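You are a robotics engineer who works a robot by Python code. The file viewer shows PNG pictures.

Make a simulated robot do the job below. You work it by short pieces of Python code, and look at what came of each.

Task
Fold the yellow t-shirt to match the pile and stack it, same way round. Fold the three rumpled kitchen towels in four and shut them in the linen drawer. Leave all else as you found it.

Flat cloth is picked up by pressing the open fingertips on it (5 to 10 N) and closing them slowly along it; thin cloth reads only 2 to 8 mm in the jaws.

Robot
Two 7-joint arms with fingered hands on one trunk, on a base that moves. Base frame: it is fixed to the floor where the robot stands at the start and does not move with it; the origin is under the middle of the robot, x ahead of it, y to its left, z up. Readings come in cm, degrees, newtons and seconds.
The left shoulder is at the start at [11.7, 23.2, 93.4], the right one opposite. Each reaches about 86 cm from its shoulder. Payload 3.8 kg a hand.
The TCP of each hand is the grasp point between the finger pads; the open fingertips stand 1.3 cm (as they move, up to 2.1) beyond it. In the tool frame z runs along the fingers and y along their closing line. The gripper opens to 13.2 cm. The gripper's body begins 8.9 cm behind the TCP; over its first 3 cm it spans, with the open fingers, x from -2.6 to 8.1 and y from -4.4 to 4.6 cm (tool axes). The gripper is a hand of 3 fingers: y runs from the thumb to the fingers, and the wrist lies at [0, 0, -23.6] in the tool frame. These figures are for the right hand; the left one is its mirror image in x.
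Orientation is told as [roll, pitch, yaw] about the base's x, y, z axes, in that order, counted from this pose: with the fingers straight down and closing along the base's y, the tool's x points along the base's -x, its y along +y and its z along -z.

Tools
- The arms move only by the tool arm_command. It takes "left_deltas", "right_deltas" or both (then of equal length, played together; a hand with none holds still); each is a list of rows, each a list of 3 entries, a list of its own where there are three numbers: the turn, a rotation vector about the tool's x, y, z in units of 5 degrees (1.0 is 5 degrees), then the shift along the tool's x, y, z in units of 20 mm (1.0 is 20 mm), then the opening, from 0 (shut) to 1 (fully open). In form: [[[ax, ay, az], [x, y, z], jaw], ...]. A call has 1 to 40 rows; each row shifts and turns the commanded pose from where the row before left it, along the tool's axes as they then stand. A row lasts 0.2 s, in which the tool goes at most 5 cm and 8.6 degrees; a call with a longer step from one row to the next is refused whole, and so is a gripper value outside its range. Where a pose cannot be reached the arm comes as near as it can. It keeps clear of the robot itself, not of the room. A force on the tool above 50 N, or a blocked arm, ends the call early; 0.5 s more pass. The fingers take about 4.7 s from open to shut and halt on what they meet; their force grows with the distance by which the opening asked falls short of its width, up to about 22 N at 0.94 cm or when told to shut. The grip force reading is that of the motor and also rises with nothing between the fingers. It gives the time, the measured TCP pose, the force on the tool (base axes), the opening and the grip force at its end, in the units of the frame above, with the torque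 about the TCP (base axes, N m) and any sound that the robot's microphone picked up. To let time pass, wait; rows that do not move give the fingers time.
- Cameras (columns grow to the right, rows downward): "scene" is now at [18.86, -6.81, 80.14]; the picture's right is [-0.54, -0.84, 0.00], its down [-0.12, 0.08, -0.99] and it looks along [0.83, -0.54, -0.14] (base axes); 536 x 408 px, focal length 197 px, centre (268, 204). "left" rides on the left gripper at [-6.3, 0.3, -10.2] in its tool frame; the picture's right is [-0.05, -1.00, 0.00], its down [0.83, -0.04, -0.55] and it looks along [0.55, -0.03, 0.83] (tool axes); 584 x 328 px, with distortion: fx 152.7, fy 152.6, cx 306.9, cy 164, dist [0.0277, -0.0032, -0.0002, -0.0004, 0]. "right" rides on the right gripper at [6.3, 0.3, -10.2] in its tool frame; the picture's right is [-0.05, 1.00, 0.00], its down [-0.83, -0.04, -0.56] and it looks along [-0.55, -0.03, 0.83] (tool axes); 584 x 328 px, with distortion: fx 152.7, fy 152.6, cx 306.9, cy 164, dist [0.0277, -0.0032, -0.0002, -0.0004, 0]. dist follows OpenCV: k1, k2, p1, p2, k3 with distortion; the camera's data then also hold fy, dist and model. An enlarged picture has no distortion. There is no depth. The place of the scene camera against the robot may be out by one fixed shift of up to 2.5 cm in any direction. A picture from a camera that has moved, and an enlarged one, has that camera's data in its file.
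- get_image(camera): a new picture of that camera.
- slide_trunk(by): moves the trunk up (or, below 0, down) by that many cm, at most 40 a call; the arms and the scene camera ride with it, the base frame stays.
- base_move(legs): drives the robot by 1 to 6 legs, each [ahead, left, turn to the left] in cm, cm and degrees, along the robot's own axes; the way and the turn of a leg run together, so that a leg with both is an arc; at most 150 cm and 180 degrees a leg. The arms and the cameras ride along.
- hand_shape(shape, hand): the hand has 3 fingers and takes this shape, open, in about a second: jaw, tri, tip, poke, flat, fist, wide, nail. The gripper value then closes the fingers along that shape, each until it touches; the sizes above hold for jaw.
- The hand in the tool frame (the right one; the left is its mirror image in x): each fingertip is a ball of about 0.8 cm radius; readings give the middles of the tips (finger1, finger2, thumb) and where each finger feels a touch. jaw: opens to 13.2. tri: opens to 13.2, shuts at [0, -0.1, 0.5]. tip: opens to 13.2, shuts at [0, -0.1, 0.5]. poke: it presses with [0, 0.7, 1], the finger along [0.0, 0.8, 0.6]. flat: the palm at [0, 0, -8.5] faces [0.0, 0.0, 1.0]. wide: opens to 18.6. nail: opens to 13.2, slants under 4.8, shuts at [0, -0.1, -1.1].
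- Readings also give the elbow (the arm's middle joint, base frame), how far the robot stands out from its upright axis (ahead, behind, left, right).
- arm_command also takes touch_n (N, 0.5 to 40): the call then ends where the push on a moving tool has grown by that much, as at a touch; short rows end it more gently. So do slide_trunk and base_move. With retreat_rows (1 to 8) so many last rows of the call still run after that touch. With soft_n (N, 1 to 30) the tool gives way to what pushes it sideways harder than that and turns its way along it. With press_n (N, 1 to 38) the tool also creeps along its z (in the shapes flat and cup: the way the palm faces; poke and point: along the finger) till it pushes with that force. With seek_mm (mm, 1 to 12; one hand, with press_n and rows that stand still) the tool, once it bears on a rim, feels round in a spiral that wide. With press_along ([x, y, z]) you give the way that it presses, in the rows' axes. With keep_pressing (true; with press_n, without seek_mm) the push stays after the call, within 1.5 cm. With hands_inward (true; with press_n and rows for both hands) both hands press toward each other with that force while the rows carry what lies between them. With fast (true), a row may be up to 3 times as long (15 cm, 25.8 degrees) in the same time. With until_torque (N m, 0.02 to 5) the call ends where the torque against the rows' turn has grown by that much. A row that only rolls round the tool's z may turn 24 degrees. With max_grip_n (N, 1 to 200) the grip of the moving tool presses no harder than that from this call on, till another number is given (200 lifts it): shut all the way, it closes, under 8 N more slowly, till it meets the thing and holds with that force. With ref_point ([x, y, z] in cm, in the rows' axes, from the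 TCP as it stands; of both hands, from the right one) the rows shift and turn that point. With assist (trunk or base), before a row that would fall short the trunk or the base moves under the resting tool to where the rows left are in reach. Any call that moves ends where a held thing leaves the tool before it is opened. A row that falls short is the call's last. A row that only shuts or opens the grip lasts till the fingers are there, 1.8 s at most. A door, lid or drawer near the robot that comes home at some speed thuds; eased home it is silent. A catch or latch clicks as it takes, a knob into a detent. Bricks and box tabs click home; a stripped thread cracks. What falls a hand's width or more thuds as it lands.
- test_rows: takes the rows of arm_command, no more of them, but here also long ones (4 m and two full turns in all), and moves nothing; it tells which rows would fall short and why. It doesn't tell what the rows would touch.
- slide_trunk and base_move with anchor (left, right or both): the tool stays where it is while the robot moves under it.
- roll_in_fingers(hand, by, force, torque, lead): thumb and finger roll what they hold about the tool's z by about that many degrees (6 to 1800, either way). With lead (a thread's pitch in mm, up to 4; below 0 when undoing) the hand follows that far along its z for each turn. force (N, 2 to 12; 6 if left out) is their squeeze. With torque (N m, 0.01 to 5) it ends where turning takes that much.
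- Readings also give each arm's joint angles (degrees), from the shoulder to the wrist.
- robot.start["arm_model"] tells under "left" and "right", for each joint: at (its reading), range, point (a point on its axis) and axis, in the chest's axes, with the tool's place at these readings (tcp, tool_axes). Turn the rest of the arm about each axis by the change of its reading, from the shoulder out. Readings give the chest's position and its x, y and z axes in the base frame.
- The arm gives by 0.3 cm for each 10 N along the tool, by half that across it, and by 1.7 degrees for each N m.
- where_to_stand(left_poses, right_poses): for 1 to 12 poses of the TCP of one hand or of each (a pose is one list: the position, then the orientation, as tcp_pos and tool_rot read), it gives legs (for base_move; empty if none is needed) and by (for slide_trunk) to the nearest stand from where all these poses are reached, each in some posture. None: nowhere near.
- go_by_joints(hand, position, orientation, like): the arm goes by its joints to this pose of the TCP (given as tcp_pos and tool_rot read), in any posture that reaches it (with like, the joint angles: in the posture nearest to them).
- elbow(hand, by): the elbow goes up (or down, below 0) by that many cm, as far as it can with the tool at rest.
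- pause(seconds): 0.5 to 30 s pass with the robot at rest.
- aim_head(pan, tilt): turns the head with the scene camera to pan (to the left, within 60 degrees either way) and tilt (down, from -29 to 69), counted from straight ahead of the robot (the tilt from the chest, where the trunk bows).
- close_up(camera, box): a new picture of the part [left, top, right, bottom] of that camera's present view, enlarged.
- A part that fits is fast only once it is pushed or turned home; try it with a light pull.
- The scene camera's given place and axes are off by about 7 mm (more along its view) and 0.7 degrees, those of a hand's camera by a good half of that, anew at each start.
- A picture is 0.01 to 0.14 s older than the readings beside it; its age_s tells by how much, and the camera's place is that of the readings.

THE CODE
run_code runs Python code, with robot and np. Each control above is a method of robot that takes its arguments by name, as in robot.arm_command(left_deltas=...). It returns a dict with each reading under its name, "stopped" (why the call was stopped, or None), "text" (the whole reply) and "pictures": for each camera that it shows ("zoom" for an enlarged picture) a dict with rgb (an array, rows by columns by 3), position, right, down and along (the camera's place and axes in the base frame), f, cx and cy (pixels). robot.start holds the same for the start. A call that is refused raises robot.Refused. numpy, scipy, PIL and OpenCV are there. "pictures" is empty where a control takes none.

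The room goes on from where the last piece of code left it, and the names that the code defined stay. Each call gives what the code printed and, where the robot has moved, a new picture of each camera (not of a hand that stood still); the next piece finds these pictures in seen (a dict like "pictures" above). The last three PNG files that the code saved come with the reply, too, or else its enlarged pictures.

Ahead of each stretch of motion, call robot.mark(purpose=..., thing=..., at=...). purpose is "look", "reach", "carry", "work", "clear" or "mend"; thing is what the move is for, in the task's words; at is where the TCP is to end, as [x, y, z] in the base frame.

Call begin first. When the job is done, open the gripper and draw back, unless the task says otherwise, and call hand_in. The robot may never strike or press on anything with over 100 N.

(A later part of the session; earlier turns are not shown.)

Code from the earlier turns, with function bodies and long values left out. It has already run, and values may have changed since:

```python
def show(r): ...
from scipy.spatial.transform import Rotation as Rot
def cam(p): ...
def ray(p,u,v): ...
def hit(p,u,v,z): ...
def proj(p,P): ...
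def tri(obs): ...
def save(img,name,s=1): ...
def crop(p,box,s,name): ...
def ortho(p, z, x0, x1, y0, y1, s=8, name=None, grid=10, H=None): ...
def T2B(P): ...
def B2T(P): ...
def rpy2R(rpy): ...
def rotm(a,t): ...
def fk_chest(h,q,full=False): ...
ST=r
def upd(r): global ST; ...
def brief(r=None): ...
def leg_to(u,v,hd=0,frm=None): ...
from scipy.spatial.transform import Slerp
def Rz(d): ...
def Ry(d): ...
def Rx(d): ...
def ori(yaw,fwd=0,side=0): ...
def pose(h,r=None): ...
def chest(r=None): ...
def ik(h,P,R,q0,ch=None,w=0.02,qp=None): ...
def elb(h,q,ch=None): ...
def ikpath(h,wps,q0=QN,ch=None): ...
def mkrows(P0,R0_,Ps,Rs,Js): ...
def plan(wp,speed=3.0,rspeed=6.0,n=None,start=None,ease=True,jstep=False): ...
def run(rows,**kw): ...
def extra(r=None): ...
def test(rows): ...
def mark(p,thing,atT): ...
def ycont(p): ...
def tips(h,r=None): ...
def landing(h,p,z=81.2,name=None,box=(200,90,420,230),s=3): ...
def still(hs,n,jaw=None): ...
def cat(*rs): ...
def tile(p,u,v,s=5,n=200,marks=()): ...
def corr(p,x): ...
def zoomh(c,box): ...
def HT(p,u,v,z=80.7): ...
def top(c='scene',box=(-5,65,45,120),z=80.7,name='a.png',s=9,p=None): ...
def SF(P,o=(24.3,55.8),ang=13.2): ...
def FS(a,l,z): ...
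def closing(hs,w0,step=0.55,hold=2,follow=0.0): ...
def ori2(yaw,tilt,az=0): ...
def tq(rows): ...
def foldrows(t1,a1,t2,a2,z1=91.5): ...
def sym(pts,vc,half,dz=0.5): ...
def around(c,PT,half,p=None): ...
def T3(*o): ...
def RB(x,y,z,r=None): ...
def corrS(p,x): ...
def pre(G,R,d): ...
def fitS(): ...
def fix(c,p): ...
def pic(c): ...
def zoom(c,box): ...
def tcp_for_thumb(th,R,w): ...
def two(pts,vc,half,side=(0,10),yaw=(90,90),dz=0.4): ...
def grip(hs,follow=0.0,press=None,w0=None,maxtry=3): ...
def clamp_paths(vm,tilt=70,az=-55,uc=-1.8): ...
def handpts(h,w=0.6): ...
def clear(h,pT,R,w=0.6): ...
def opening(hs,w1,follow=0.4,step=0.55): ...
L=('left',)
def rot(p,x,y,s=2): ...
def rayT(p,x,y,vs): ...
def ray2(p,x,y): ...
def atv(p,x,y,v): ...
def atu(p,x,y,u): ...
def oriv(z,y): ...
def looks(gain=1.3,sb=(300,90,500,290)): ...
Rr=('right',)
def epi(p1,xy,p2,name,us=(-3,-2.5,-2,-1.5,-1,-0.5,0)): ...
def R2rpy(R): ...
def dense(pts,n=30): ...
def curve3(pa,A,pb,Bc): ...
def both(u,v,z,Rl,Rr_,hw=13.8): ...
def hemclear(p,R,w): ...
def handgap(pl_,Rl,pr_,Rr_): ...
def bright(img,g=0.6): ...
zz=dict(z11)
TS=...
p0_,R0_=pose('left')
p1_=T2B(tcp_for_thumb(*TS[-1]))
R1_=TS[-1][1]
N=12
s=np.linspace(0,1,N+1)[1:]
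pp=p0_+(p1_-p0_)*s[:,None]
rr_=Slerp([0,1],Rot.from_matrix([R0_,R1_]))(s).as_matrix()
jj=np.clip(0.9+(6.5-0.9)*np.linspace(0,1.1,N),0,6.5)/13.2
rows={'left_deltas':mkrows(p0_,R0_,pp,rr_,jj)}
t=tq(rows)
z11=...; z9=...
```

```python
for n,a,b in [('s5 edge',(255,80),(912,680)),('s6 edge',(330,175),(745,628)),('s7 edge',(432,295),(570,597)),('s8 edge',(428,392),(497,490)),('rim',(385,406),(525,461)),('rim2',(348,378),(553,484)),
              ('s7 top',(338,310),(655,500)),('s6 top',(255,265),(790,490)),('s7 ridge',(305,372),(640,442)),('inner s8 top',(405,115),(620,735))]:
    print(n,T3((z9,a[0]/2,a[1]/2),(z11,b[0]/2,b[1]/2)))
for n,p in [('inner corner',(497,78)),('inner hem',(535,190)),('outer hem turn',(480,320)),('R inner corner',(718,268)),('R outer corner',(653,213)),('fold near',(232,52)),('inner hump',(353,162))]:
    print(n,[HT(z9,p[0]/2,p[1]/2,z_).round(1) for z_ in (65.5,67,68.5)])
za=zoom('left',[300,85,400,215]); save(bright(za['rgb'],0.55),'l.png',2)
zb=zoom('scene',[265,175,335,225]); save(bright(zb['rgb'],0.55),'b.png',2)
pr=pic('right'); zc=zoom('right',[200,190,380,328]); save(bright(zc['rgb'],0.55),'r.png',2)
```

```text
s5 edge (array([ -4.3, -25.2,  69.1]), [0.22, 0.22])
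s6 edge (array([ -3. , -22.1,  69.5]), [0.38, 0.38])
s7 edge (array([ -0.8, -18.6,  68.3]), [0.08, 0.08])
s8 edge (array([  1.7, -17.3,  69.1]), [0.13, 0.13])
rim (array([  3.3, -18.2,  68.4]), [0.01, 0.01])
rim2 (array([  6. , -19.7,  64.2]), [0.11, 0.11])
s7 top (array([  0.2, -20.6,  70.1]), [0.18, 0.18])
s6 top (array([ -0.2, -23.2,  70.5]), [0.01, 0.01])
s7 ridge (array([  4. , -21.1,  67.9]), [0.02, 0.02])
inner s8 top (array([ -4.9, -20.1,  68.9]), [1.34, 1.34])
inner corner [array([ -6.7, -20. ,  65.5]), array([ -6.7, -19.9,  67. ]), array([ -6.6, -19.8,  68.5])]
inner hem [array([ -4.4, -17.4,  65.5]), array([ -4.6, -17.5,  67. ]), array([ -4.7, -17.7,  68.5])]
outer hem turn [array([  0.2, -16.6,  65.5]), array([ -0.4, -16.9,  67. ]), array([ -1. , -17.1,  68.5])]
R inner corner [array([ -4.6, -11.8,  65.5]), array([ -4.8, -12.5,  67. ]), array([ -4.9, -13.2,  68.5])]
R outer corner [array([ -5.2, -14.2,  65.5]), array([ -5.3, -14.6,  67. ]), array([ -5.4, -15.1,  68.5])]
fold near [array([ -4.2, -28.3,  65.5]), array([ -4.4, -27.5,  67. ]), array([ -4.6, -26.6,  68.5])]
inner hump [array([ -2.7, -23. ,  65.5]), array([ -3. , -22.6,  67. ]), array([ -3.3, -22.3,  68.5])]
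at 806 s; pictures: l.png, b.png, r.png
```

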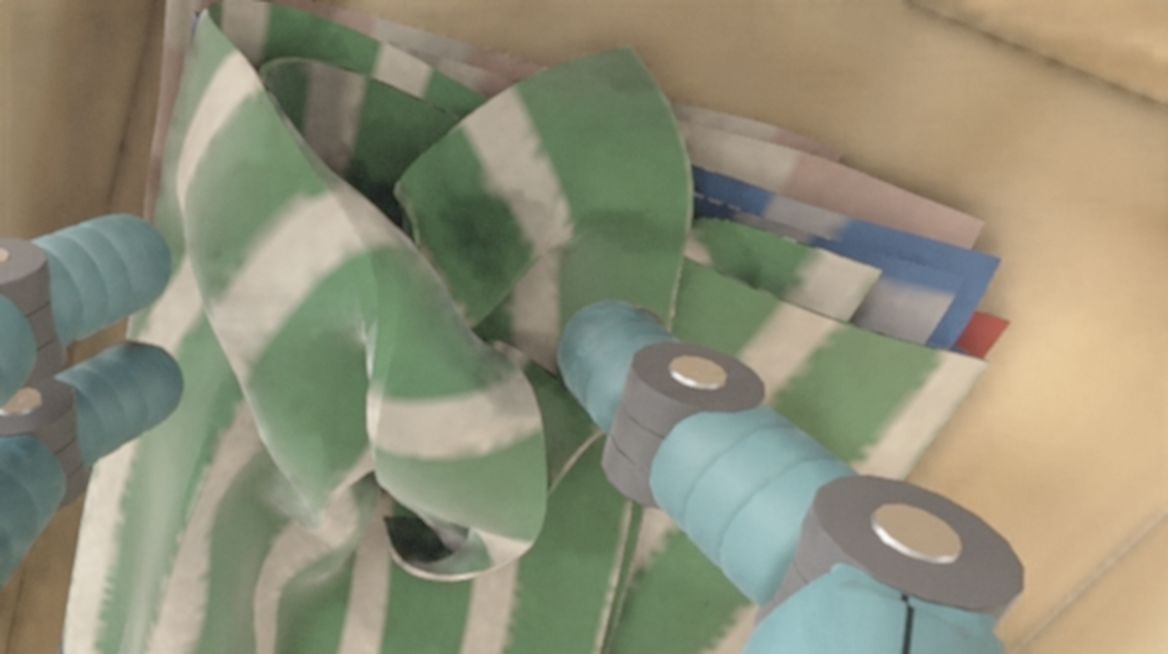

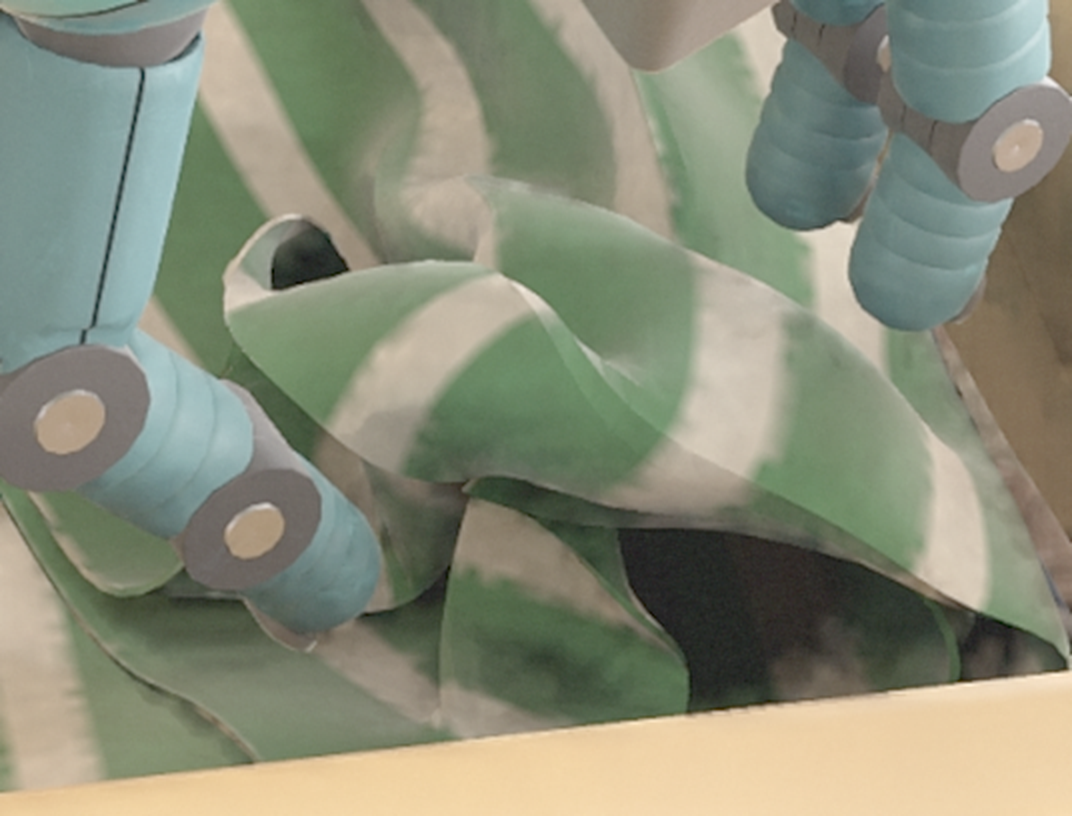

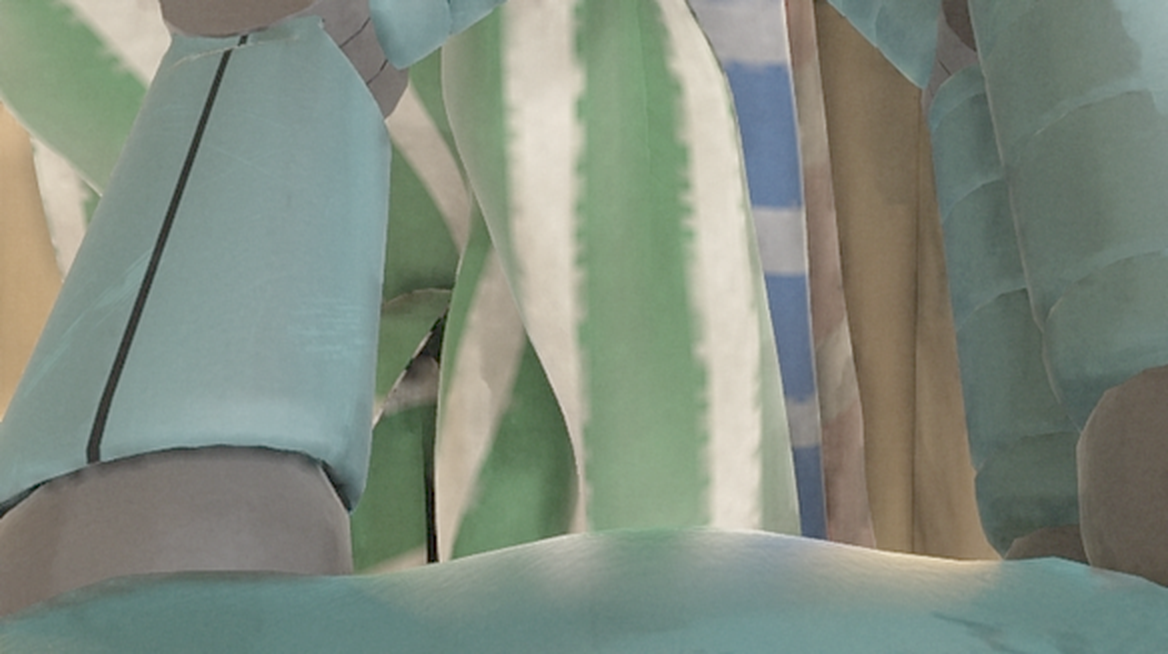

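```python
q0=ST['left_joint angles']
for tilt in (25,35,45):
    for az in (-35,-50,-65):
        for y in (-90,-75):
            R=ori2(y,tilt,az); p=(1.5,-25.3,70)
            try: res=ikpath('left',[(p,R)],q0)
            except Exception as e: res=str(e)
            print(tilt,az,y,clear('left',p,R),handgap(p,R,(18.8,-24.4,68.4),ori(180,33)),res)
```

```text
l [  1.5 -25.3  70. ] q [  41.  -10.  -23.   64. -163.   68.  171.] err 7.76 elbow [-26.   4.  91.]
25 -35 -90 {'front': 1.5, 'rwall': 1.1} 2.4 [  41.22  -10.14  -22.94   64.16 -163.     68.33  171.  ]
l [  1.5 -25.3  70. ] q [  36.  -14.  -12.   65. -163.   65.  171.] err 10.67 elbow [-28.   3.  90.]
25 -35 -75 {'front': 2.9, 'rwall': 1.8} 2.5 [  36.37  -13.55  -12.31   64.7  -163.     65.06  171.  ]
l [  1.5 -25.3  70. ] q [  43.   -9.  -31.   67. -163.   71.  171.] err 2.20 elbow [-25.   4.  91.]
25 -50 -90 {'front': 1.1, 'rwall': 0.9} 1.9 [  42.79   -8.53  -31.25   66.66 -163.     70.98  171.  ]
l [  1.5 -25.3  70. ] q [  40.  -12.  -20.   64. -163.   70.  171.] err 5.37 elbow [-26.   3.  91.]
25 -50 -75 {'front': 2.4, 'rwall': 1.4} 1.9 [  40.45  -11.98  -19.79   64.35 -163.     70.05  171.  ]
l [  1.5 -25.3  70. ] q [  51.    0.  -46.   66. -147.   67.  169.] err 0.00 elbow [-21.   7.  93.]
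25 -65 -90 {'front': 1.3, 'rwall': 0.9} 1.4 [  50.64    0.12  -46.29   66.32 -146.52   67.07  169.45]
l [  1.5 -25.3  70. ] q [  43.  -10.  -28.   66. -162.   73.  171.] err 0.00 elbow [-25.   3.  91.]
25 -65 -75 {'front': 2.2, 'rwall': 1.2} 1.2 [  42.7   -10.28  -28.14   65.86 -162.25   73.13  171.  ]
l [  1.5 -25.3  70. ] q [  33.   -7.  -26.   73. -163.   59.  171.] err 7.21 elbow [-29.   6.  88.]
35 -35 -90 {'front': 0.1, 'rwall': 1.6} 4.5 [  32.91   -7.47  -26.18   72.76 -163.     58.53  171.  ]
l [  1.5 -25.3  70. ] q [  27.  -13.  -16.   73. -163.   55.  171.] err 8.94 elbow [-32.   4.  88.]
35 -35 -75 {'front': 1.1, 'rwall': 1.9} 4.5 [  27.34  -12.95  -16.04   72.89 -163.     55.44  171.  ]
l [  1.5 -25.3  70. ] q [  36.   -5.  -34.   74. -163.   61.  171.] err 1.64 elbow [-28.   7.  89.]
35 -50 -90 {'front': -0.0, 'rwall': 1.5} 4.0 [  35.74   -5.17  -33.73   74.3  -163.     61.38  171.  ]
l [  1.5 -25.3  70. ] q [  32.  -11.  -23.   73. -163.   62.  171.] err 3.71 elbow [-30.   5.  88.]
35 -50 -75 {'front': 1.1, 'rwall': 1.8} 4.0 [  32.01  -10.51  -22.56   72.88 -163.     61.54  171.  ]
l [  1.5 -25.3  70. ] q [  42.    1.  -40.   72. -149.   60.  162.] err 0.00 elbow [-24.   9.  90.]
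35 -65 -90 {'front': 0.5, 'rwall': 1.6} 3.2 [  41.84    0.74  -40.42   72.23 -149.07   59.98  162.18]
l [  1.5 -25.3  70. ] q [  38.   -4.  -33.   72. -154.   63.  171.] err 0.00 elbow [-26.   7.  89.]
35 -65 -75 {'front': 1.3, 'rwall': 1.7} 3.1 [  38.42   -3.89  -33.17   72.03 -154.03   62.92  170.96]
l [  1.5 -25.3  70. ] q [  27.   -5.  -29.   77. -163.   46.  171.] err 6.50 elbow [-32.   8.  87.]
45 -35 -90 {'front': -0.9, 'rwall': 1.8} 5.2 [  26.85   -5.2   -29.2    76.58 -163.     46.1   171.  ]
l [  1.5 -25.3  70. ] q [  21.  -12.  -20.   76. -163.   44.  171.] err 7.02 elbow [-35.   5.  87.]
45 -35 -75 {'front': -0.7, 'rwall': 2.0} 5.3 [  20.99  -12.26  -19.73   76.24 -163.     43.66  171.  ]
l [  1.5 -25.3  70. ] q [  30.   -2.  -36.   78. -163.   49.  171.] err 0.94 elbow [-30.   9.  87.]
45 -50 -90 {'front': -0.8, 'rwall': 1.8} 5.0 [  30.22   -2.24  -36.2    78.23 -163.     49.36  171.  ]
l [  1.5 -25.3  70. ] q [  26.   -9.  -26.   77. -163.   51.  171.] err 1.84 elbow [-33.   6.  87.]
45 -50 -75 {'front': -0.0, 'rwall': 1.9} 4.9 [  25.56   -9.19  -25.51   77.34 -163.     50.85  171.  ]
l [  1.5 -25.3  70. ] q [  35.    1.  -36.   75. -146.   51.  152.] err 0.00 elbow [-28.  10.  88.]
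45 -65 -90 {'front': -0.6, 'rwall': 1.9} 4.6 [  34.76    0.72  -35.8    74.69 -146.24   51.04  152.34]
l [  1.5 -25.3  70. ] q [  32.   -3.  -30.   75. -149.   54.  162.] err 0.00 elbow [-29.   8.  88.]
45 -65 -75 {'front': 0.4, 'rwall': 1.9} 4.3 [  32.33   -3.06  -30.31   74.54 -149.     53.63  162.16]
at 806 s; pictures: none, as the robot has not moved
```

```python
Rs=ori(40,-8,10)
WL=[((-1.3,-21,73.5),ori(197,-6,-22),6.4),((-1.5,-17,81),ori(180,-3,-18),5.5),((-1,-13,85),ori(130,0,-10),4.5),((0,-14,83),ori(80,-3,0),4.0),((0,-17,77),Rs,4.0)]
WR=[((16.0,-23.0,70),ori(180,23),4.2),((15.3,-23,75),ori(180,21),4.2),((14.5,-25,84),ori(180,15,5),4.2),((13,-33,90),ori(180,12,10),4.2),((10,-42,91),ori(180,12,10),4.2)]
o=opening(Rr,4.2,follow=0.3)
for a,b in zip(WL,WR): print(clear('left',*a),clear('right',*b),handgap(a[0],a[1],b[0],b[1]))
pR,RR=pose('right'); pR2=pR+RR@np.array([0,-0.3*3.9,0])
rows=plan({'left':WL,'right':WR},speed=3,rspeed=7.5,start={'right':(pR2,RR)})
full={'left_deltas':still(L,len(o['right_deltas']))['left_deltas']+rows['left_deltas'],'right_deltas':o['right_deltas']+rows['right_deltas']}
print(len(full['left_deltas']),tq(full))
```

```text
{} {'rwall': 0.7, 'cab': 1.9} 2.4
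{} {'rwall': 1.5} 4.6
{} {} 11.6
{} {} 14.3
{} {} 14.2
35 every row is in reach
at 806 s; pictures: scene
```

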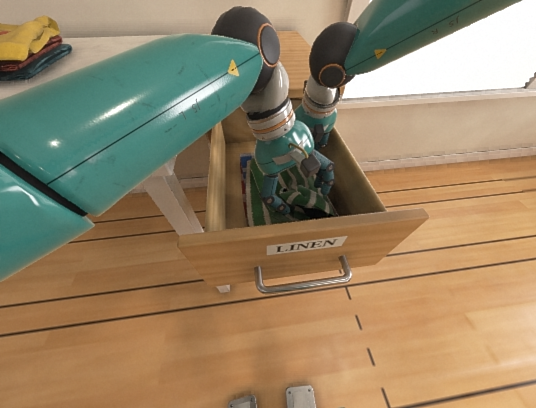

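```python
mark('mend','green kitchen towel',(0,-17,77))
run(full); brief()
z11=zoom('scene',[215,120,355,228]); save(bright(z11['rgb'],0.7),'b.png',2)
pl=pic('left'); save(bright(pl['rgb'],0.7),'l.png',2)
z9=zoom('left',[200,40,460,240]); save(bright(z9['rgb'],0.7),'l2.png',2)
```

```text
t=813.7 stop=None
 l T=[0.09, -16.96, 77.08] rot=[12.8, -0.1, 30.5] F=[-0.4, -0.4, -0.4] w=4.10 gf=0.0 q=[79.7, 1.8, -68.0, 50.2, -112.4, 94.5, 11.8]
 r T=[10.05, -42.14, 90.91] rot=[-10.6, 11.8, 169.6] F=[-0.4, 0.5, -0.1] w=4.18 gf=0.0 q=[87.0, 76.2, -86.4, 91.8, -80.2, 57.6, -57.4]
 base T=[-44.6, -10.9] hd=0.6
at 814 s; pictures: scene, right, left, b.png, l.png, l2.png
```

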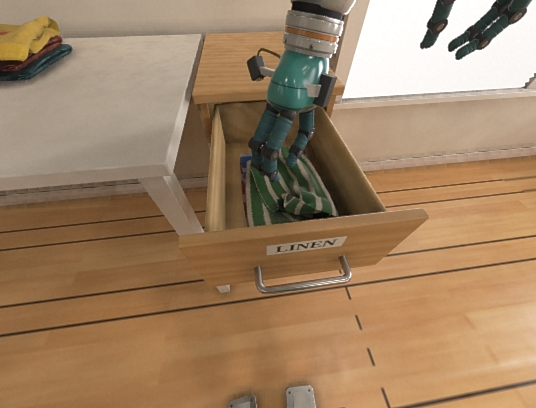

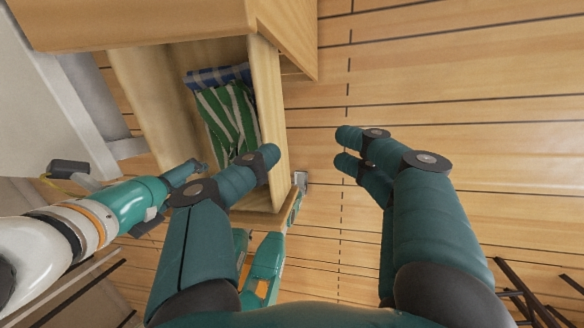

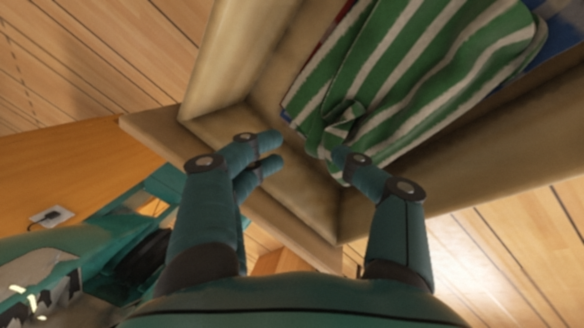

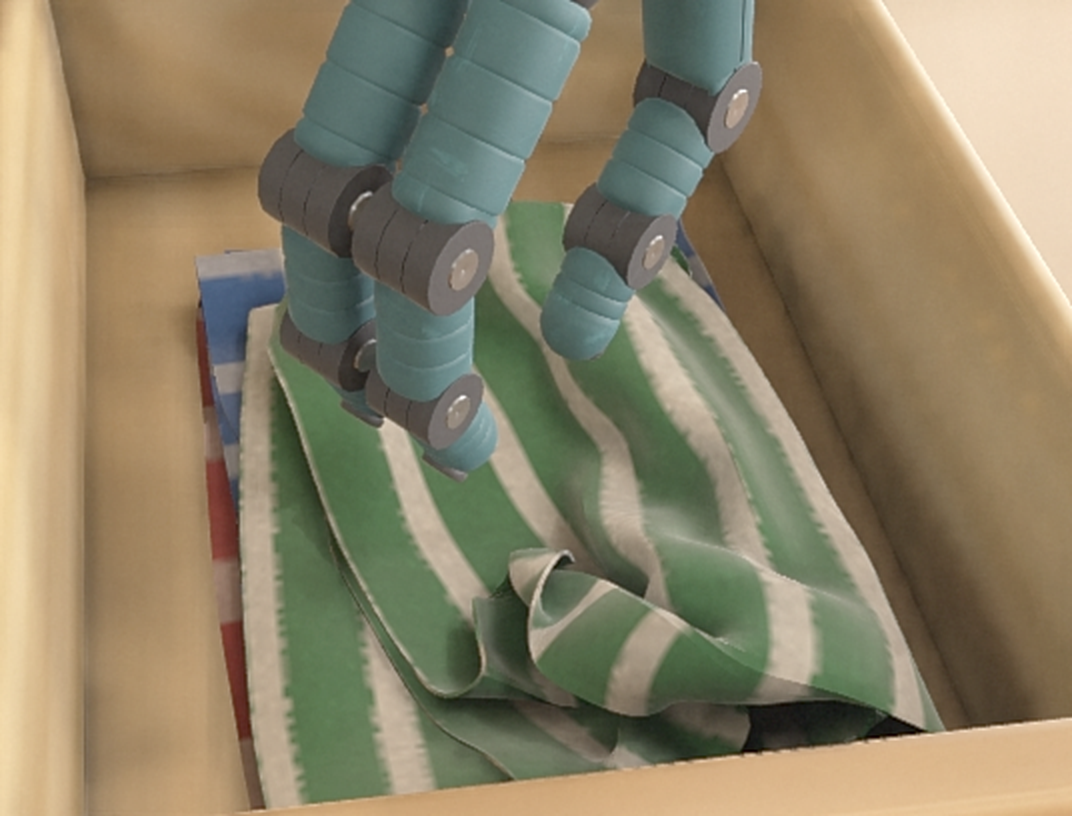

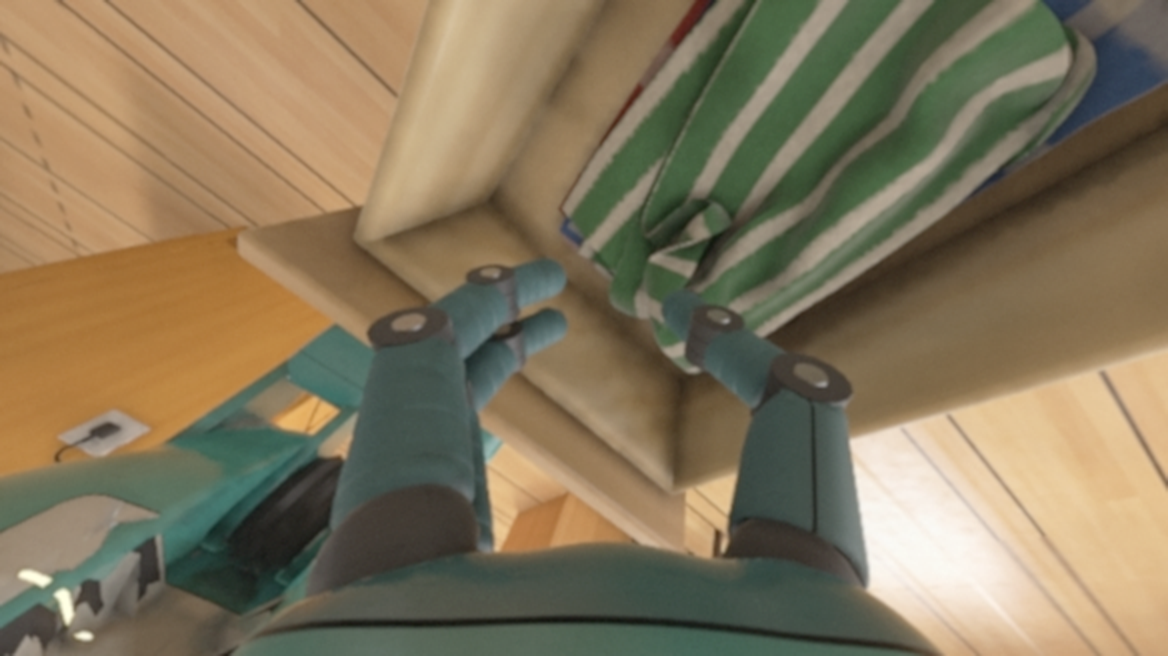

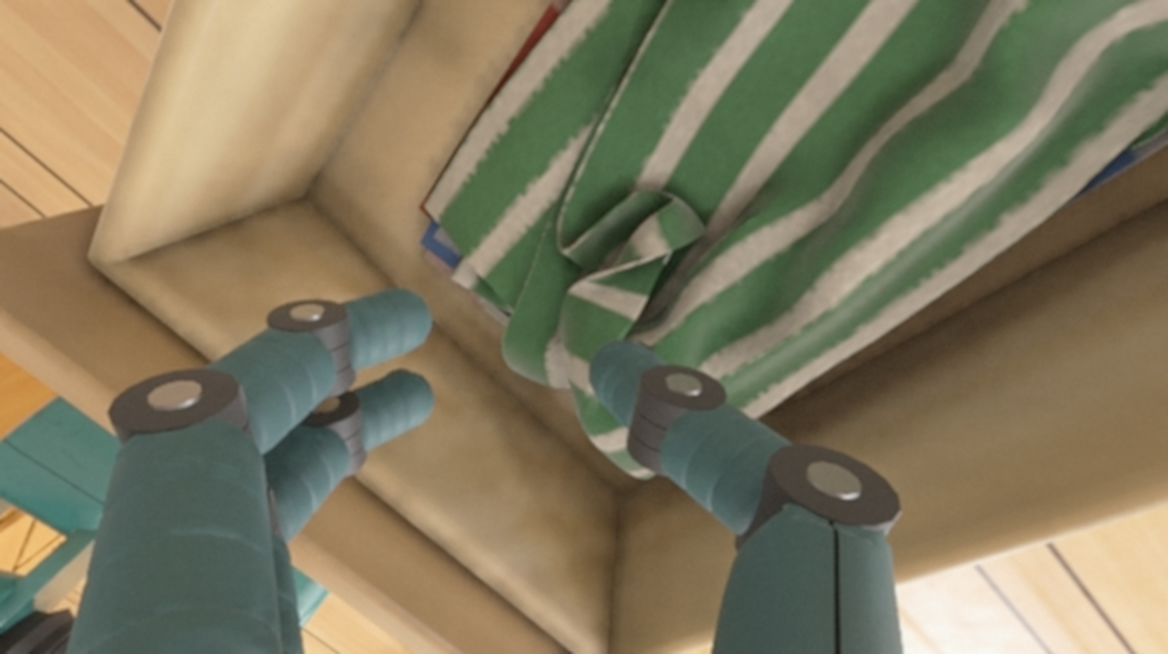

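```python
za=zoom('left',[305,85,385,165]); save(bright(za['rgb'],0.6),'l.png',2)
zb=zoom('scene',[262,182,332,226]); save(bright(zb['rgb'],0.6),'b.png',2)
zc=zoom('right',[170,50,290,190]); save(bright(zc['rgb'],0.6),'r.png',2)
```

```text
at 814 s; pictures: l.png, b.png, r.png
```

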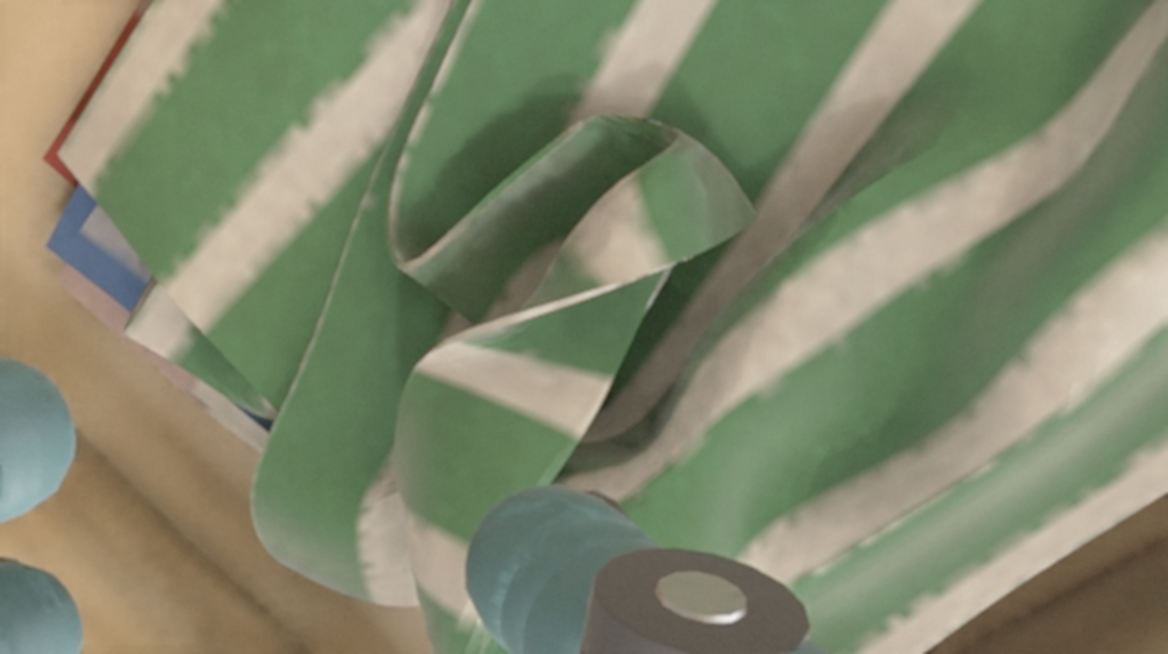

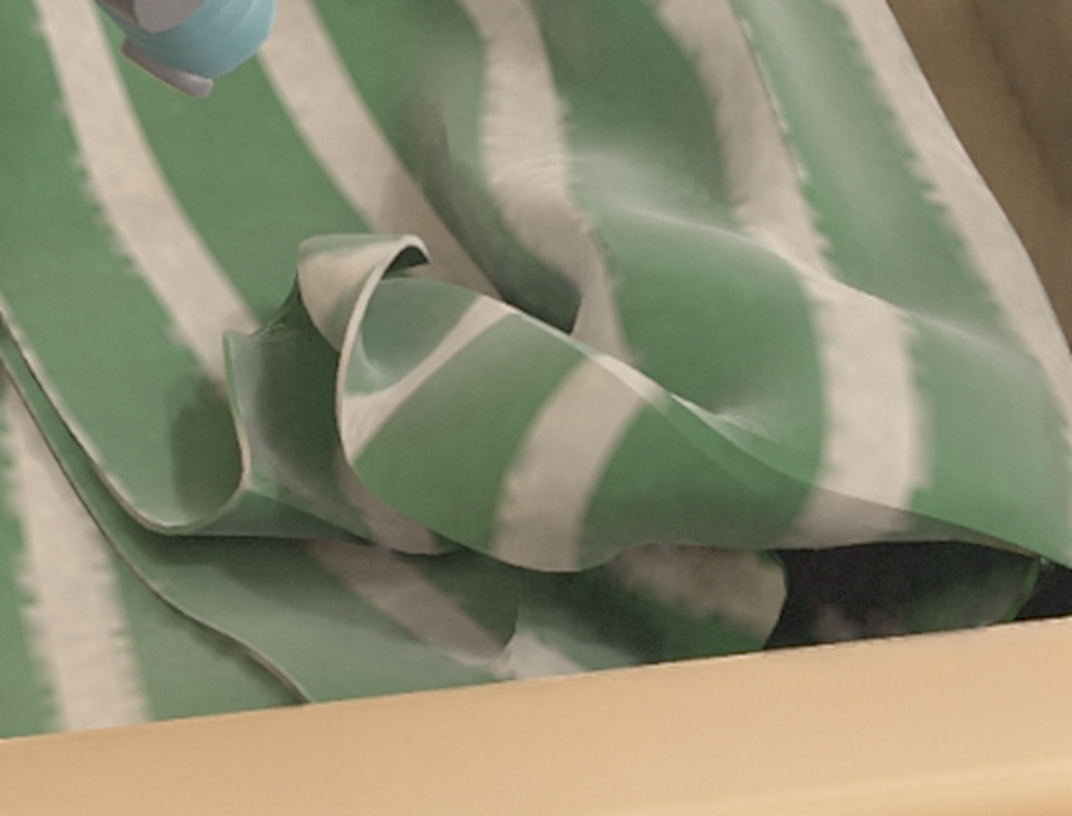

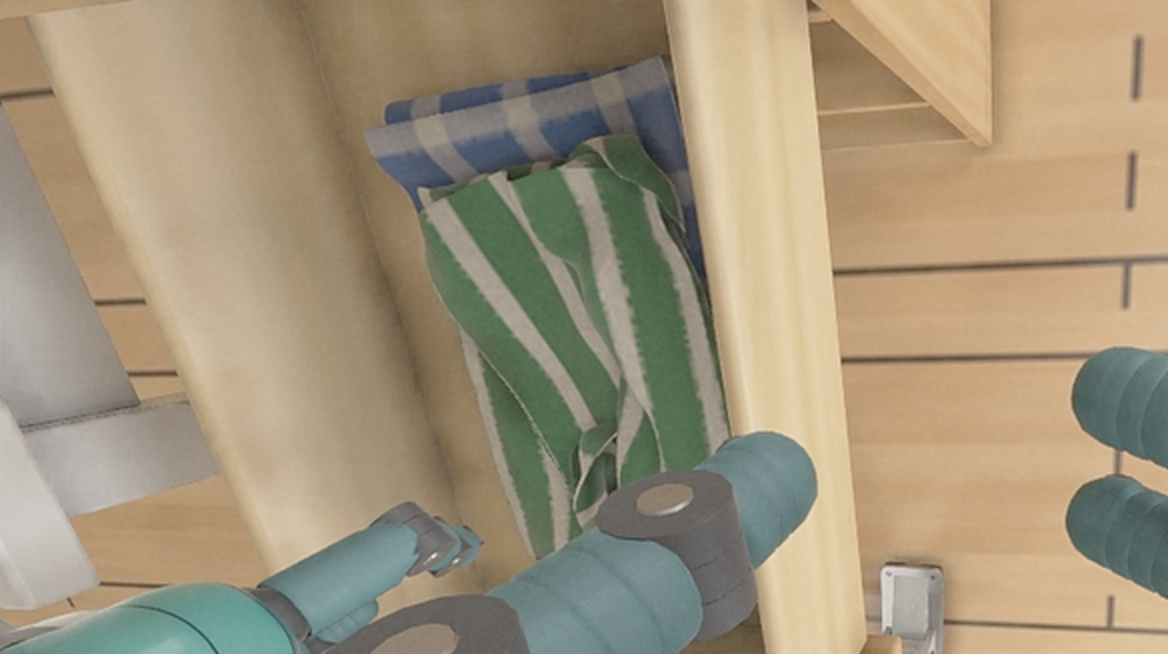

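```python
for n,a,b in [('corner',(600,117),(228,334)),('corner b',(600,117),(302,245)),('c2',(682,135),(302,245)),('rear',(755,213),(428,260)),('s9 top',(640,280),(385,262)),('s8',(425,360),(345,450)),('Uturn',(400,265),(240,488)),('Uturn2',(400,265),(175,530)),('inner s9',(385,500),(510,650))]:
    print(n,T3((za,a[0]/2,a[1]/2),(zb,b[0]/2,b[1]/2)))
print('hem'); curve3(zb,[(245,470),(228,380),(226,336),(260,330),(298,285),(302,243)],za,[(400,265),(500,190),(600,117),(660,122),(700,150),(755,213)])
print('flat'); curve3(zb,[(5,320),(80,450),(140,515)],za,[(470,0),(430,100),(397,190),(397,255)])
```

```text
corner (array([  3.3, -17.1,  64.9]), [0.26, 0.26])
corner b (array([  3.4, -17.5,  66.5]), [0.35, 0.35])
c2 (array([  4.1, -18.2,  65.7]), [0.17, 0.17])
rear (array([  4.1, -20.1,  65.1]), [0.17, 0.17])
s9 top (array([  2.5, -19.1,  67.2]), [0.29, 0.29])
s8 (array([ -0.9, -17.9,  67.5]), [0.19, 0.19])
Uturn (array([ -0.5, -16.6,  66.3]), [0.17, 0.17])
Uturn2 (array([ -0.6, -16.2,  65.7]), [0.64, 0.64])
inner s9 (array([ -3.6, -19.6,  66.6]), [0.19, 0.19])
hem
(245, 470) ((array([ -0.4, -16.6,  66.6]), [0.12, 0.12]), array([400., 265.]))
(228, 380) ((array([  0.1, -16.4,  67.9]), [0.14, 0.14]), array([400., 265.]))
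(226, 336) ((array([  0.3, -16.4,  68.6]), [0.11, 0.11]), array([400., 265.]))
(260, 330) ((array([  2.6, -17.2,  65.8]), [0.0, 0.0]), array([557., 148.]))
(298, 285) ((array([  3.8, -18. ,  65.2]), [0.0, 0.0]), array([651., 121.]))
(302, 243) ((array([  4. , -18. ,  65.9]), [0.0, 0.0]), array([663., 124.]))
flat
(5, 320) ((array([  3. , -14.1,  65.9]), [0.45, 0.45]), array([470.,   0.]))
(80, 450) ((array([  2.6, -14.6,  63.4]), [0.0, 0.0]), array([467.,   7.]))
(140, 515) ((array([  1. , -15.3,  63.8]), [0.0, 0.0]), array([428., 106.]))
at 814 s; pictures: none, as the robot has not moved
```

```python
print('thumb',T3((za,553/2,570/2),(z11,583/2,322/2)),[B2T(x).round(1) for x in tips('left')])
print('s9 left edge'); curve3(za,[(640,0),(610,55),(588,105)],zb,[(35,10),(85,185),(150,295),(220,390)])
print('s8 left edge'); curve3(za,[(890,0),(830,95),(775,180)],zb,[(215,0),(262,60),(320,160),(375,230)])
print('s7 left edge'); curve3(za,[(1080,100),(930,190),(800,270),(700,370)],zb,[(470,0),(487,80),(485,170),(520,235),(575,285)])
# third view
print('rear',T3((za,755/2,213/2),(zb,428/2,260/2),(zc,612/2,432/2)))
print('s9 top',T3((za,640/2,280/2),(zb,385/2,262/2)), 'kink',T3((za,200,132),(zb,113,168),(zc,572/2,480/2)))
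```

```text
thumb (array([  1.7, -18.8,  76.4]), [0.11, 0.11]) [array([ -0.8, -14. ,  77.2]), array([ -2.6, -15.5,  77.2]), array([  1.8, -19. ,  76. ])]
s9 left edge
(640, 0) ((array([  4.6, -16.7,  62.7]), [0.01, 0.01]), array([195., 356.]))
(610, 55) ((array([  3.8, -16.9,  63. ]), [0.04, 0.04]), array([220., 390.]))
(588, 105) ((array([  3.1, -17. ,  63.8]), [0.24, 0.24]), array([220., 390.]))
s8 left edge
(890, 0) ((array([  7.5, -19.5,  62.9]), [0.0, 0.0]), array([348., 195.]))
(830, 95) ((array([  6. , -19.7,  63.7]), [0.14, 0.14]), array([375., 230.]))
(775, 180) ((array([  4.7, -19.6,  65.3]), [0.38, 0.38]), array([375., 230.]))
s7 left edge
(1080, 100) ((array([  9.2, -24.3,  58. ]), [0.19, 0.19]), array([575., 285.]))
(930, 190) ((array([  6.3, -22.9,  61.7]), [0.01, 0.01]), array([567., 278.]))
(800, 270) ((array([  4.4, -20.5,  68.3]), [0.0, 0.0]), array([487.,  86.]))
(700, 370) ((array([  2.2, -21.4,  66.8]), [0.01, 0.01]), array([567., 278.]))
rear (array([  4.1, -19.6,  66.1]), [0.4, 0.62, 0.67])
s9 top (array([  2.5, -19.1,  67.2]), [0.29, 0.29]) kink (array([  1. , -16.5,  67.5]), [1.04, 0.15, 0.97])
at 814 s; pictures: none, as the robot has not moved
```

```python
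print('s9'); curve3(za,[(680,0),(645,60),(620,105)],zc,[(435,208),(500,310),(550,378),(585,425),(600,450)])
print('s9 scene'); curve3(zb,[(70,40),(130,210),(215,330)],zc,[(435,208),(500,310),(550,378),(585,425),(600,450)])
print('s8'); curve3(za,[(935,0),(865,100),(800,190)],zc,[(500,178),(560,290),(618,385),(630,410)])
print('hem'); curve3(za,[(470,0),(430,100),(397,190)],zc,[(430,280),(470,340),(520,410),(555,470),(572,500)])
print('s7'); curve3(za,[(1100,130),(950,225),(800,320)],zc,[(575,175),(600,240),(622,310),(630,390),(632,425)])
```

```text
s9
(680, 0) ((array([  5.2, -16.8,  65.7]), [0.0, 0.0]), array([578., 415.]))
(645, 60) ((array([  4.3, -17.1,  65.6]), [0.01, 0.01]), array([588., 430.]))
(620, 105) ((array([  3.7, -17.4,  65.6]), [0.02, 0.02]), array([595., 441.]))
s9 scene
(70, 40) ((array([  8.4, -15.2,  66. ]), [0.0, 0.0]), array([536., 359.]))
(130, 210) ((array([  5.8, -15.7,  64.9]), [0.04, 0.04]), array([568., 402.]))
(215, 330) ((array([  3.5, -16.7,  64.7]), [0.0, 0.0]), array([595., 441.]))
s8
(935, 0) ((array([  7.7, -19.3,  65.8]), [0.07, 0.07]), array([610., 371.]))
(865, 100) ((array([  6.3, -19.8,  65.7]), [0.01, 0.01]), array([623., 396.]))
(800, 190) ((array([  5.2, -20.2,  65.9]), [0.32, 0.32]), array([630., 410.]))
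hem
(470, 0) ((array([  3.1, -14.5,  66.2]), [0.05, 0.05]), array([545., 453.]))
(430, 100) ((array([  1.7, -15.2,  66.3]), [0.0, 0.0]), array([560., 479.]))
(397, 190) ((array([  0.5, -15.8,  66.5]), [0.04, 0.04]), array([572., 500.]))
s7
(1100, 130) ((array([  8.2, -21.7,  67.6]), [0.06, 0.06]), array([628., 367.]))
(950, 225) ((array([  6.2, -21.5,  67.7]), [0.01, 0.01]), array([631., 405.]))
(800, 320) ((array([  4.5, -21.3,  67.6]), [0.62, 0.62]), array([632., 425.]))
at 814 s; pictures: none, as the robot has not moved
```

```python
Rp=ori(65,-16,8); w=4.2
def fing(p,R,w): return [B2T(T2B(p)+R@np.array([x,w/2+0.85,0.45])).round(1) for x in (-1.2,1.2)]
th=(6.2,-20.0,66.5); p=tcp_for_thumb(th,Rp,w); print(np.round(p,1),fing(p,Rp,w),clear('left',p,Rp,w))
for pd,Rd in [((-3,-13.5,68),ori(55,-14,10)),((-3.5,-13,67.5),ori(50,-14,14))]: print(clear('left',pd,Rd,0.6),clear('left',pd,Rd,3.5))
ph=(p[0],p[1],p[2]+2.6)
rows=plan({'left':[((p[0]-0.8,p[1]+0.3,74),ori(56,-13,9),w),(ph,Rp,w)]},speed=2.0)
t=tq(rows); print(t)
if t.startswith('every'):
    mark('mend','green kitchen towel',p)
    run(rows); brief(); print([B2T(x).round(1) for x in tips('left')])
    za=zoom('left',[245,95,405,205]); save(bright(za['rgb'],0.6),'l.png',2)
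    zb=zoom('scene',[245,155,335,226]); save(bright(zb['rgb'],0.6),'b.png',2)
    zc=zoom('right',[170,80,290,190]); save(bright(zc['rgb'],0.6),'r.png',2)
```

```text
[  3.8 -18.9  67.8] [array([  1.6, -16.5,  68.3]), array([  0.6, -18.7,  68.3])] {'floor': 2.9}
{'front': 2.5} {'front': 2.0}
{'front': 2.2} {'front': 1.6, 'floor': 2.6}
left hand would fall short: row 3, 4, 5, 6, 7 (row 3: the arm is stretched; short by 0.3 cm and 1.0 degrees; the last pose is in reach with the trunk
at 814 s; pictures: scene
```

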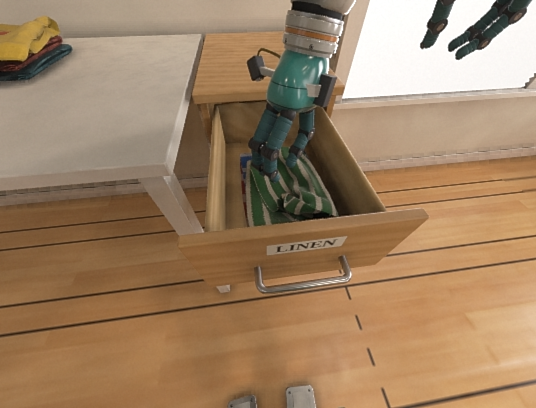

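```python
mark('mend','green kitchen towel',p)
upd(robot.base_move(legs=[leg_to(-40.5,-22,0)],anchor='left')); brief()
rows=plan({'left':[((p[0]-0.8,p[1]+0.3,74),ori(56,-13,9),w),(ph,Rp,w)]},speed=2.0)
t=tq(rows); print(t)
t2=tq(plan({'left':[((p[0]-0.8,p[1]+0.3,74),ori(56,-13,9),w),(p,Rp,w),((-3,-13.5,68),ori(55,-14,10),0)]},speed=2.0)); print(t2)
if t.startswith('every') and t2.startswith('every'):
    run(rows); upd(robot.aim_head(pan=6,tilt=58)); brief(); print([B2T(x).round(1) for x in tips('left')])
    za=zoom('left',[245,95,405,205]); save(bright(za['rgb'],0.6),'l.png',2)
    ps=pic('scene'); c=proj(ps,np.array([T2B((0,-18,67.5))]))[0]; print(c)
    zb=zoom('scene',[c[0]-50,c[1]-45,c[0]+50,c[1]+31]); save(bright(zb['rgb'],0.6),'b.png',2)
```

```text
t=816.7 stop=None
 l T=[0.1, -16.88, 77.04] rot=[12.9, 0.1, 30.6] F=[0.0, -0.7, -0.5] w=4.10 gf=0.0 q=[68.6, 24.5, -67.0, 85.4, -113.0, 99.4, 21.4]
 r T=[13.93, -53.68, 90.9] rot=[-10.5, 11.7, 169.0] F=[-0.2, 0.5, -0.4] w=4.18 gf=0.1 q=[87.0, 76.1, -86.4, 91.7, -80.2, 57.6, -57.3]
 base T=[-40.2, -21.7] hd=-0.3
every row is in reach
every row is in reach
t=819.5 stop=None
 l T=[3.73, -18.85, 70.44] rot=[18.0, -0.3, 55.5] F=[-0.2, -0.3, -0.2] w=4.25 gf=0.1 q=[69.2, 11.3, -65.6, 51.6, -112.3, 92.7, 26.6]
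 r T=[13.91, -53.72, 90.9] rot=[-10.5, 11.7, 169.0] F=[-0.2, 0.4, -0.2] w=4.18 gf=0.1 q=[87.0, 76.1, -86.4, 91.7, -80.2, 57.6, -57.3]
 base T=[-40.2, -21.7] hd=-0.3
[array([  1.6, -16.5,  70.8]), array([  0.5, -18.6,  70.9]), array([  6.2, -20. ,  69.1])]
[266.47 195.71]
at 819 s; pictures: scene, right, left, l.png, b.png
```

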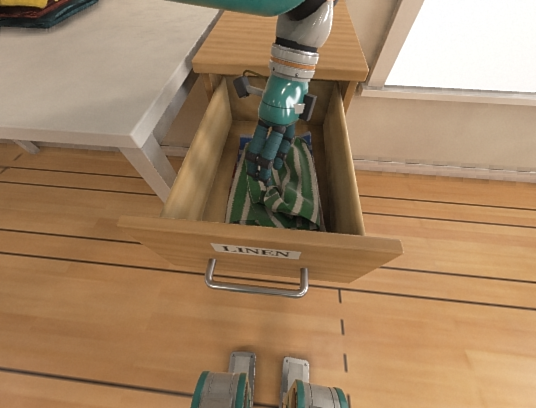

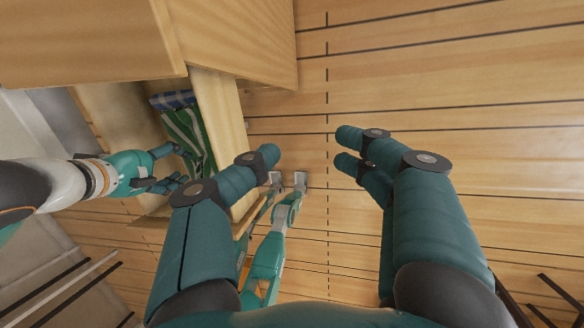

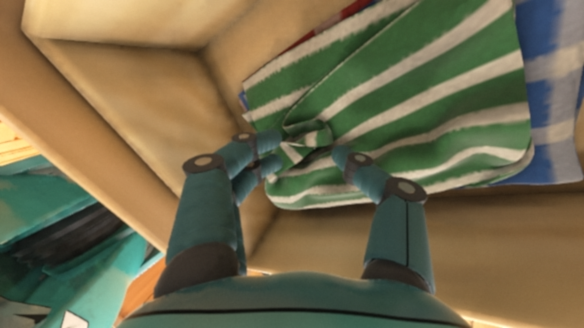

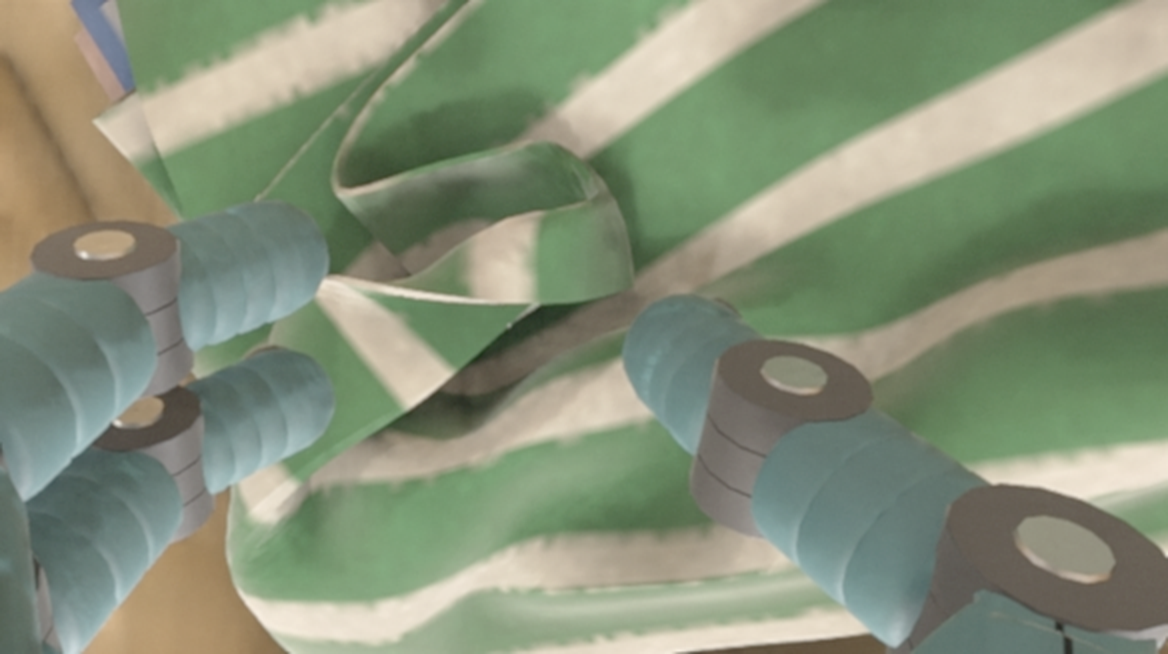

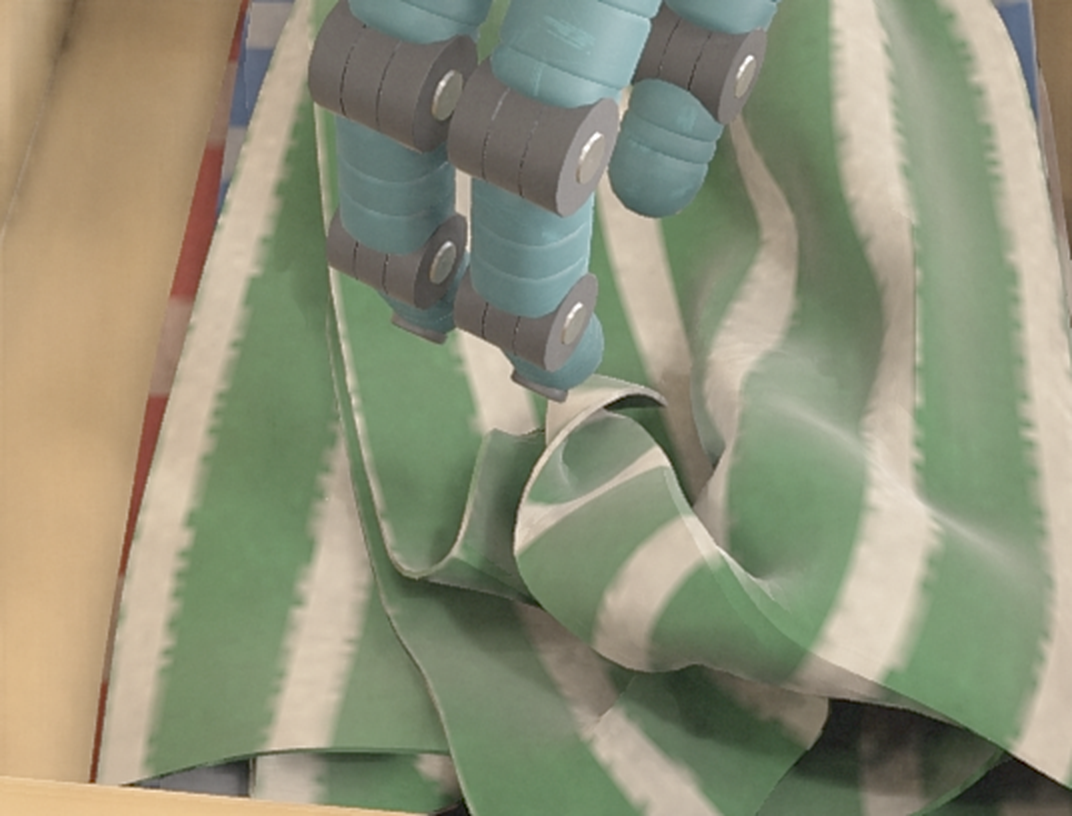

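```python
for n,a,b in [('thumb',(690,358),(655,167)),('tip',(633,290),(667,405)),('hem',(550,143),(495,430)),('hem2',(598,190),(552,400)),('U',(338,185),(410,575)),('s9rim',(505,302),(585,415)),('s8',(322,287),(518,545)),('Rcorner',(95,122),(250,757))]:
    print(n,T3((za,a[0]/2,a[1]/2),(zb,b[0]/2,b[1]/2)))
print('s8 flat'); curve3(za,[(1000,100),(850,180),(700,260)],zb,[(610,150),(640,270),(675,380),(700,470)])
print('s9 flat'); curve3(za,[(740,10),(650,75),(570,135)],zb,[(470,280),(490,360),(508,425)])
```

```text
thumb (array([  6. , -19.6,  69.5]), [0.29, 0.29])
tip (array([  4.1, -20.2,  65. ]), [0.32, 0.32])
hem (array([  3.3, -17.1,  64.7]), [0.41, 0.41])
hem2 (array([  4. , -18.1,  65. ]), [0.4, 0.4])
U (array([ -0.7, -16.3,  65.7]), [0.61, 0.61])
s9rim (array([  2.4, -19. ,  66.9]), [0.51, 0.51])
s8 (array([ -0.8, -18. ,  67.2]), [0.32, 0.32])
Rcorner (array([ -4.9, -14. ,  66.1]), [0.3, 0.3])
s8 flat
(1000, 100) ((array([ 10.4, -18.5,  65.1]), [0.27, 0.27]), array([610., 150.]))
(850, 180) ((array([  8.3, -18.5,  67.3]), [0.17, 0.17]), array([610., 150.]))
(700, 260) ((array([  6.5, -18.6,  69.2]), [0.08, 0.08]), array([610., 150.]))
s9 flat
(740, 10) ((array([  6.6, -16.7,  60.5]), [0.23, 0.23]), array([507., 420.]))
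(650, 75) ((array([  5. , -16.9,  62.7]), [0.27, 0.27]), array([507., 420.]))
(570, 135) ((array([  3.8, -17.1,  64.7]), [0.32, 0.32]), array([504., 411.]))
at 819 s; pictures: none, as the robot has not moved
```

```python
for n,a,b in [('tip',(633,290),(705,232)),('hem',(550,143),(642,190)),('hem2',(598,190),(675,197)),('U',(338,185),(563,252)),('s9rim',(505,302),(655,259)),('s8',(322,287),(572,290)),('Rcorner',(95,122),(453,277))]:
    print(n,T3((za,a[0]/2,a[1]/2),(z9,b[0]/2,b[1]/2)))
print('s8 flat'); curve3(za,[(1000,100),(850,180),(700,260)],z9,[(900,0),(830,85),(770,160),(715,225),(690,260)])
print('s9 flat'); curve3(za,[(740,10),(650,75),(570,135)],z9,[(765,0),(710,85),(672,145),(650,185)])
```

```text
tip (array([  4.1, -20.5,  64.8]), [0.1, 0.1])
hem (array([  3.2, -17.6,  64. ]), [0.09, 0.09])
hem2 (array([  4. , -18.5,  64.7]), [0.04, 0.04])
U (array([ -0.8, -17. ,  65.3]), [0.02, 0.02])
s9rim (array([  2.2, -19.7,  66.3]), [0.07, 0.07])
s8 (array([ -1.1, -18.4,  66.7]), [0.12, 0.12])
Rcorner (array([ -5.5, -14.3,  65.4]), [0.04, 0.04])
s8 flat
(1000, 100) ((array([ 10.8, -19.4,  62.8]), [0.02, 0.02]), array([840.,  73.]))
(850, 180) ((array([  8.2, -19.8,  63.8]), [0.01, 0.01]), array([787., 139.]))
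(700, 260) ((array([  5.8, -19.9,  66.1]), [0.01, 0.01]), array([739., 197.]))
s9 flat
(740, 10) ((array([  4.2, -19.7,  39. ]), [0.01, 0.01]), array([675., 141.]))
(650, 75) ((array([  2.6, -19.1,  51. ]), [0.0, 0.0]), array([655., 176.]))
(570, 135) ((array([  3.7, -17.5,  64.1]), [0.05, 0.05]), array([652., 182.]))
at 819 s; pictures: none, as the robot has not moved
```

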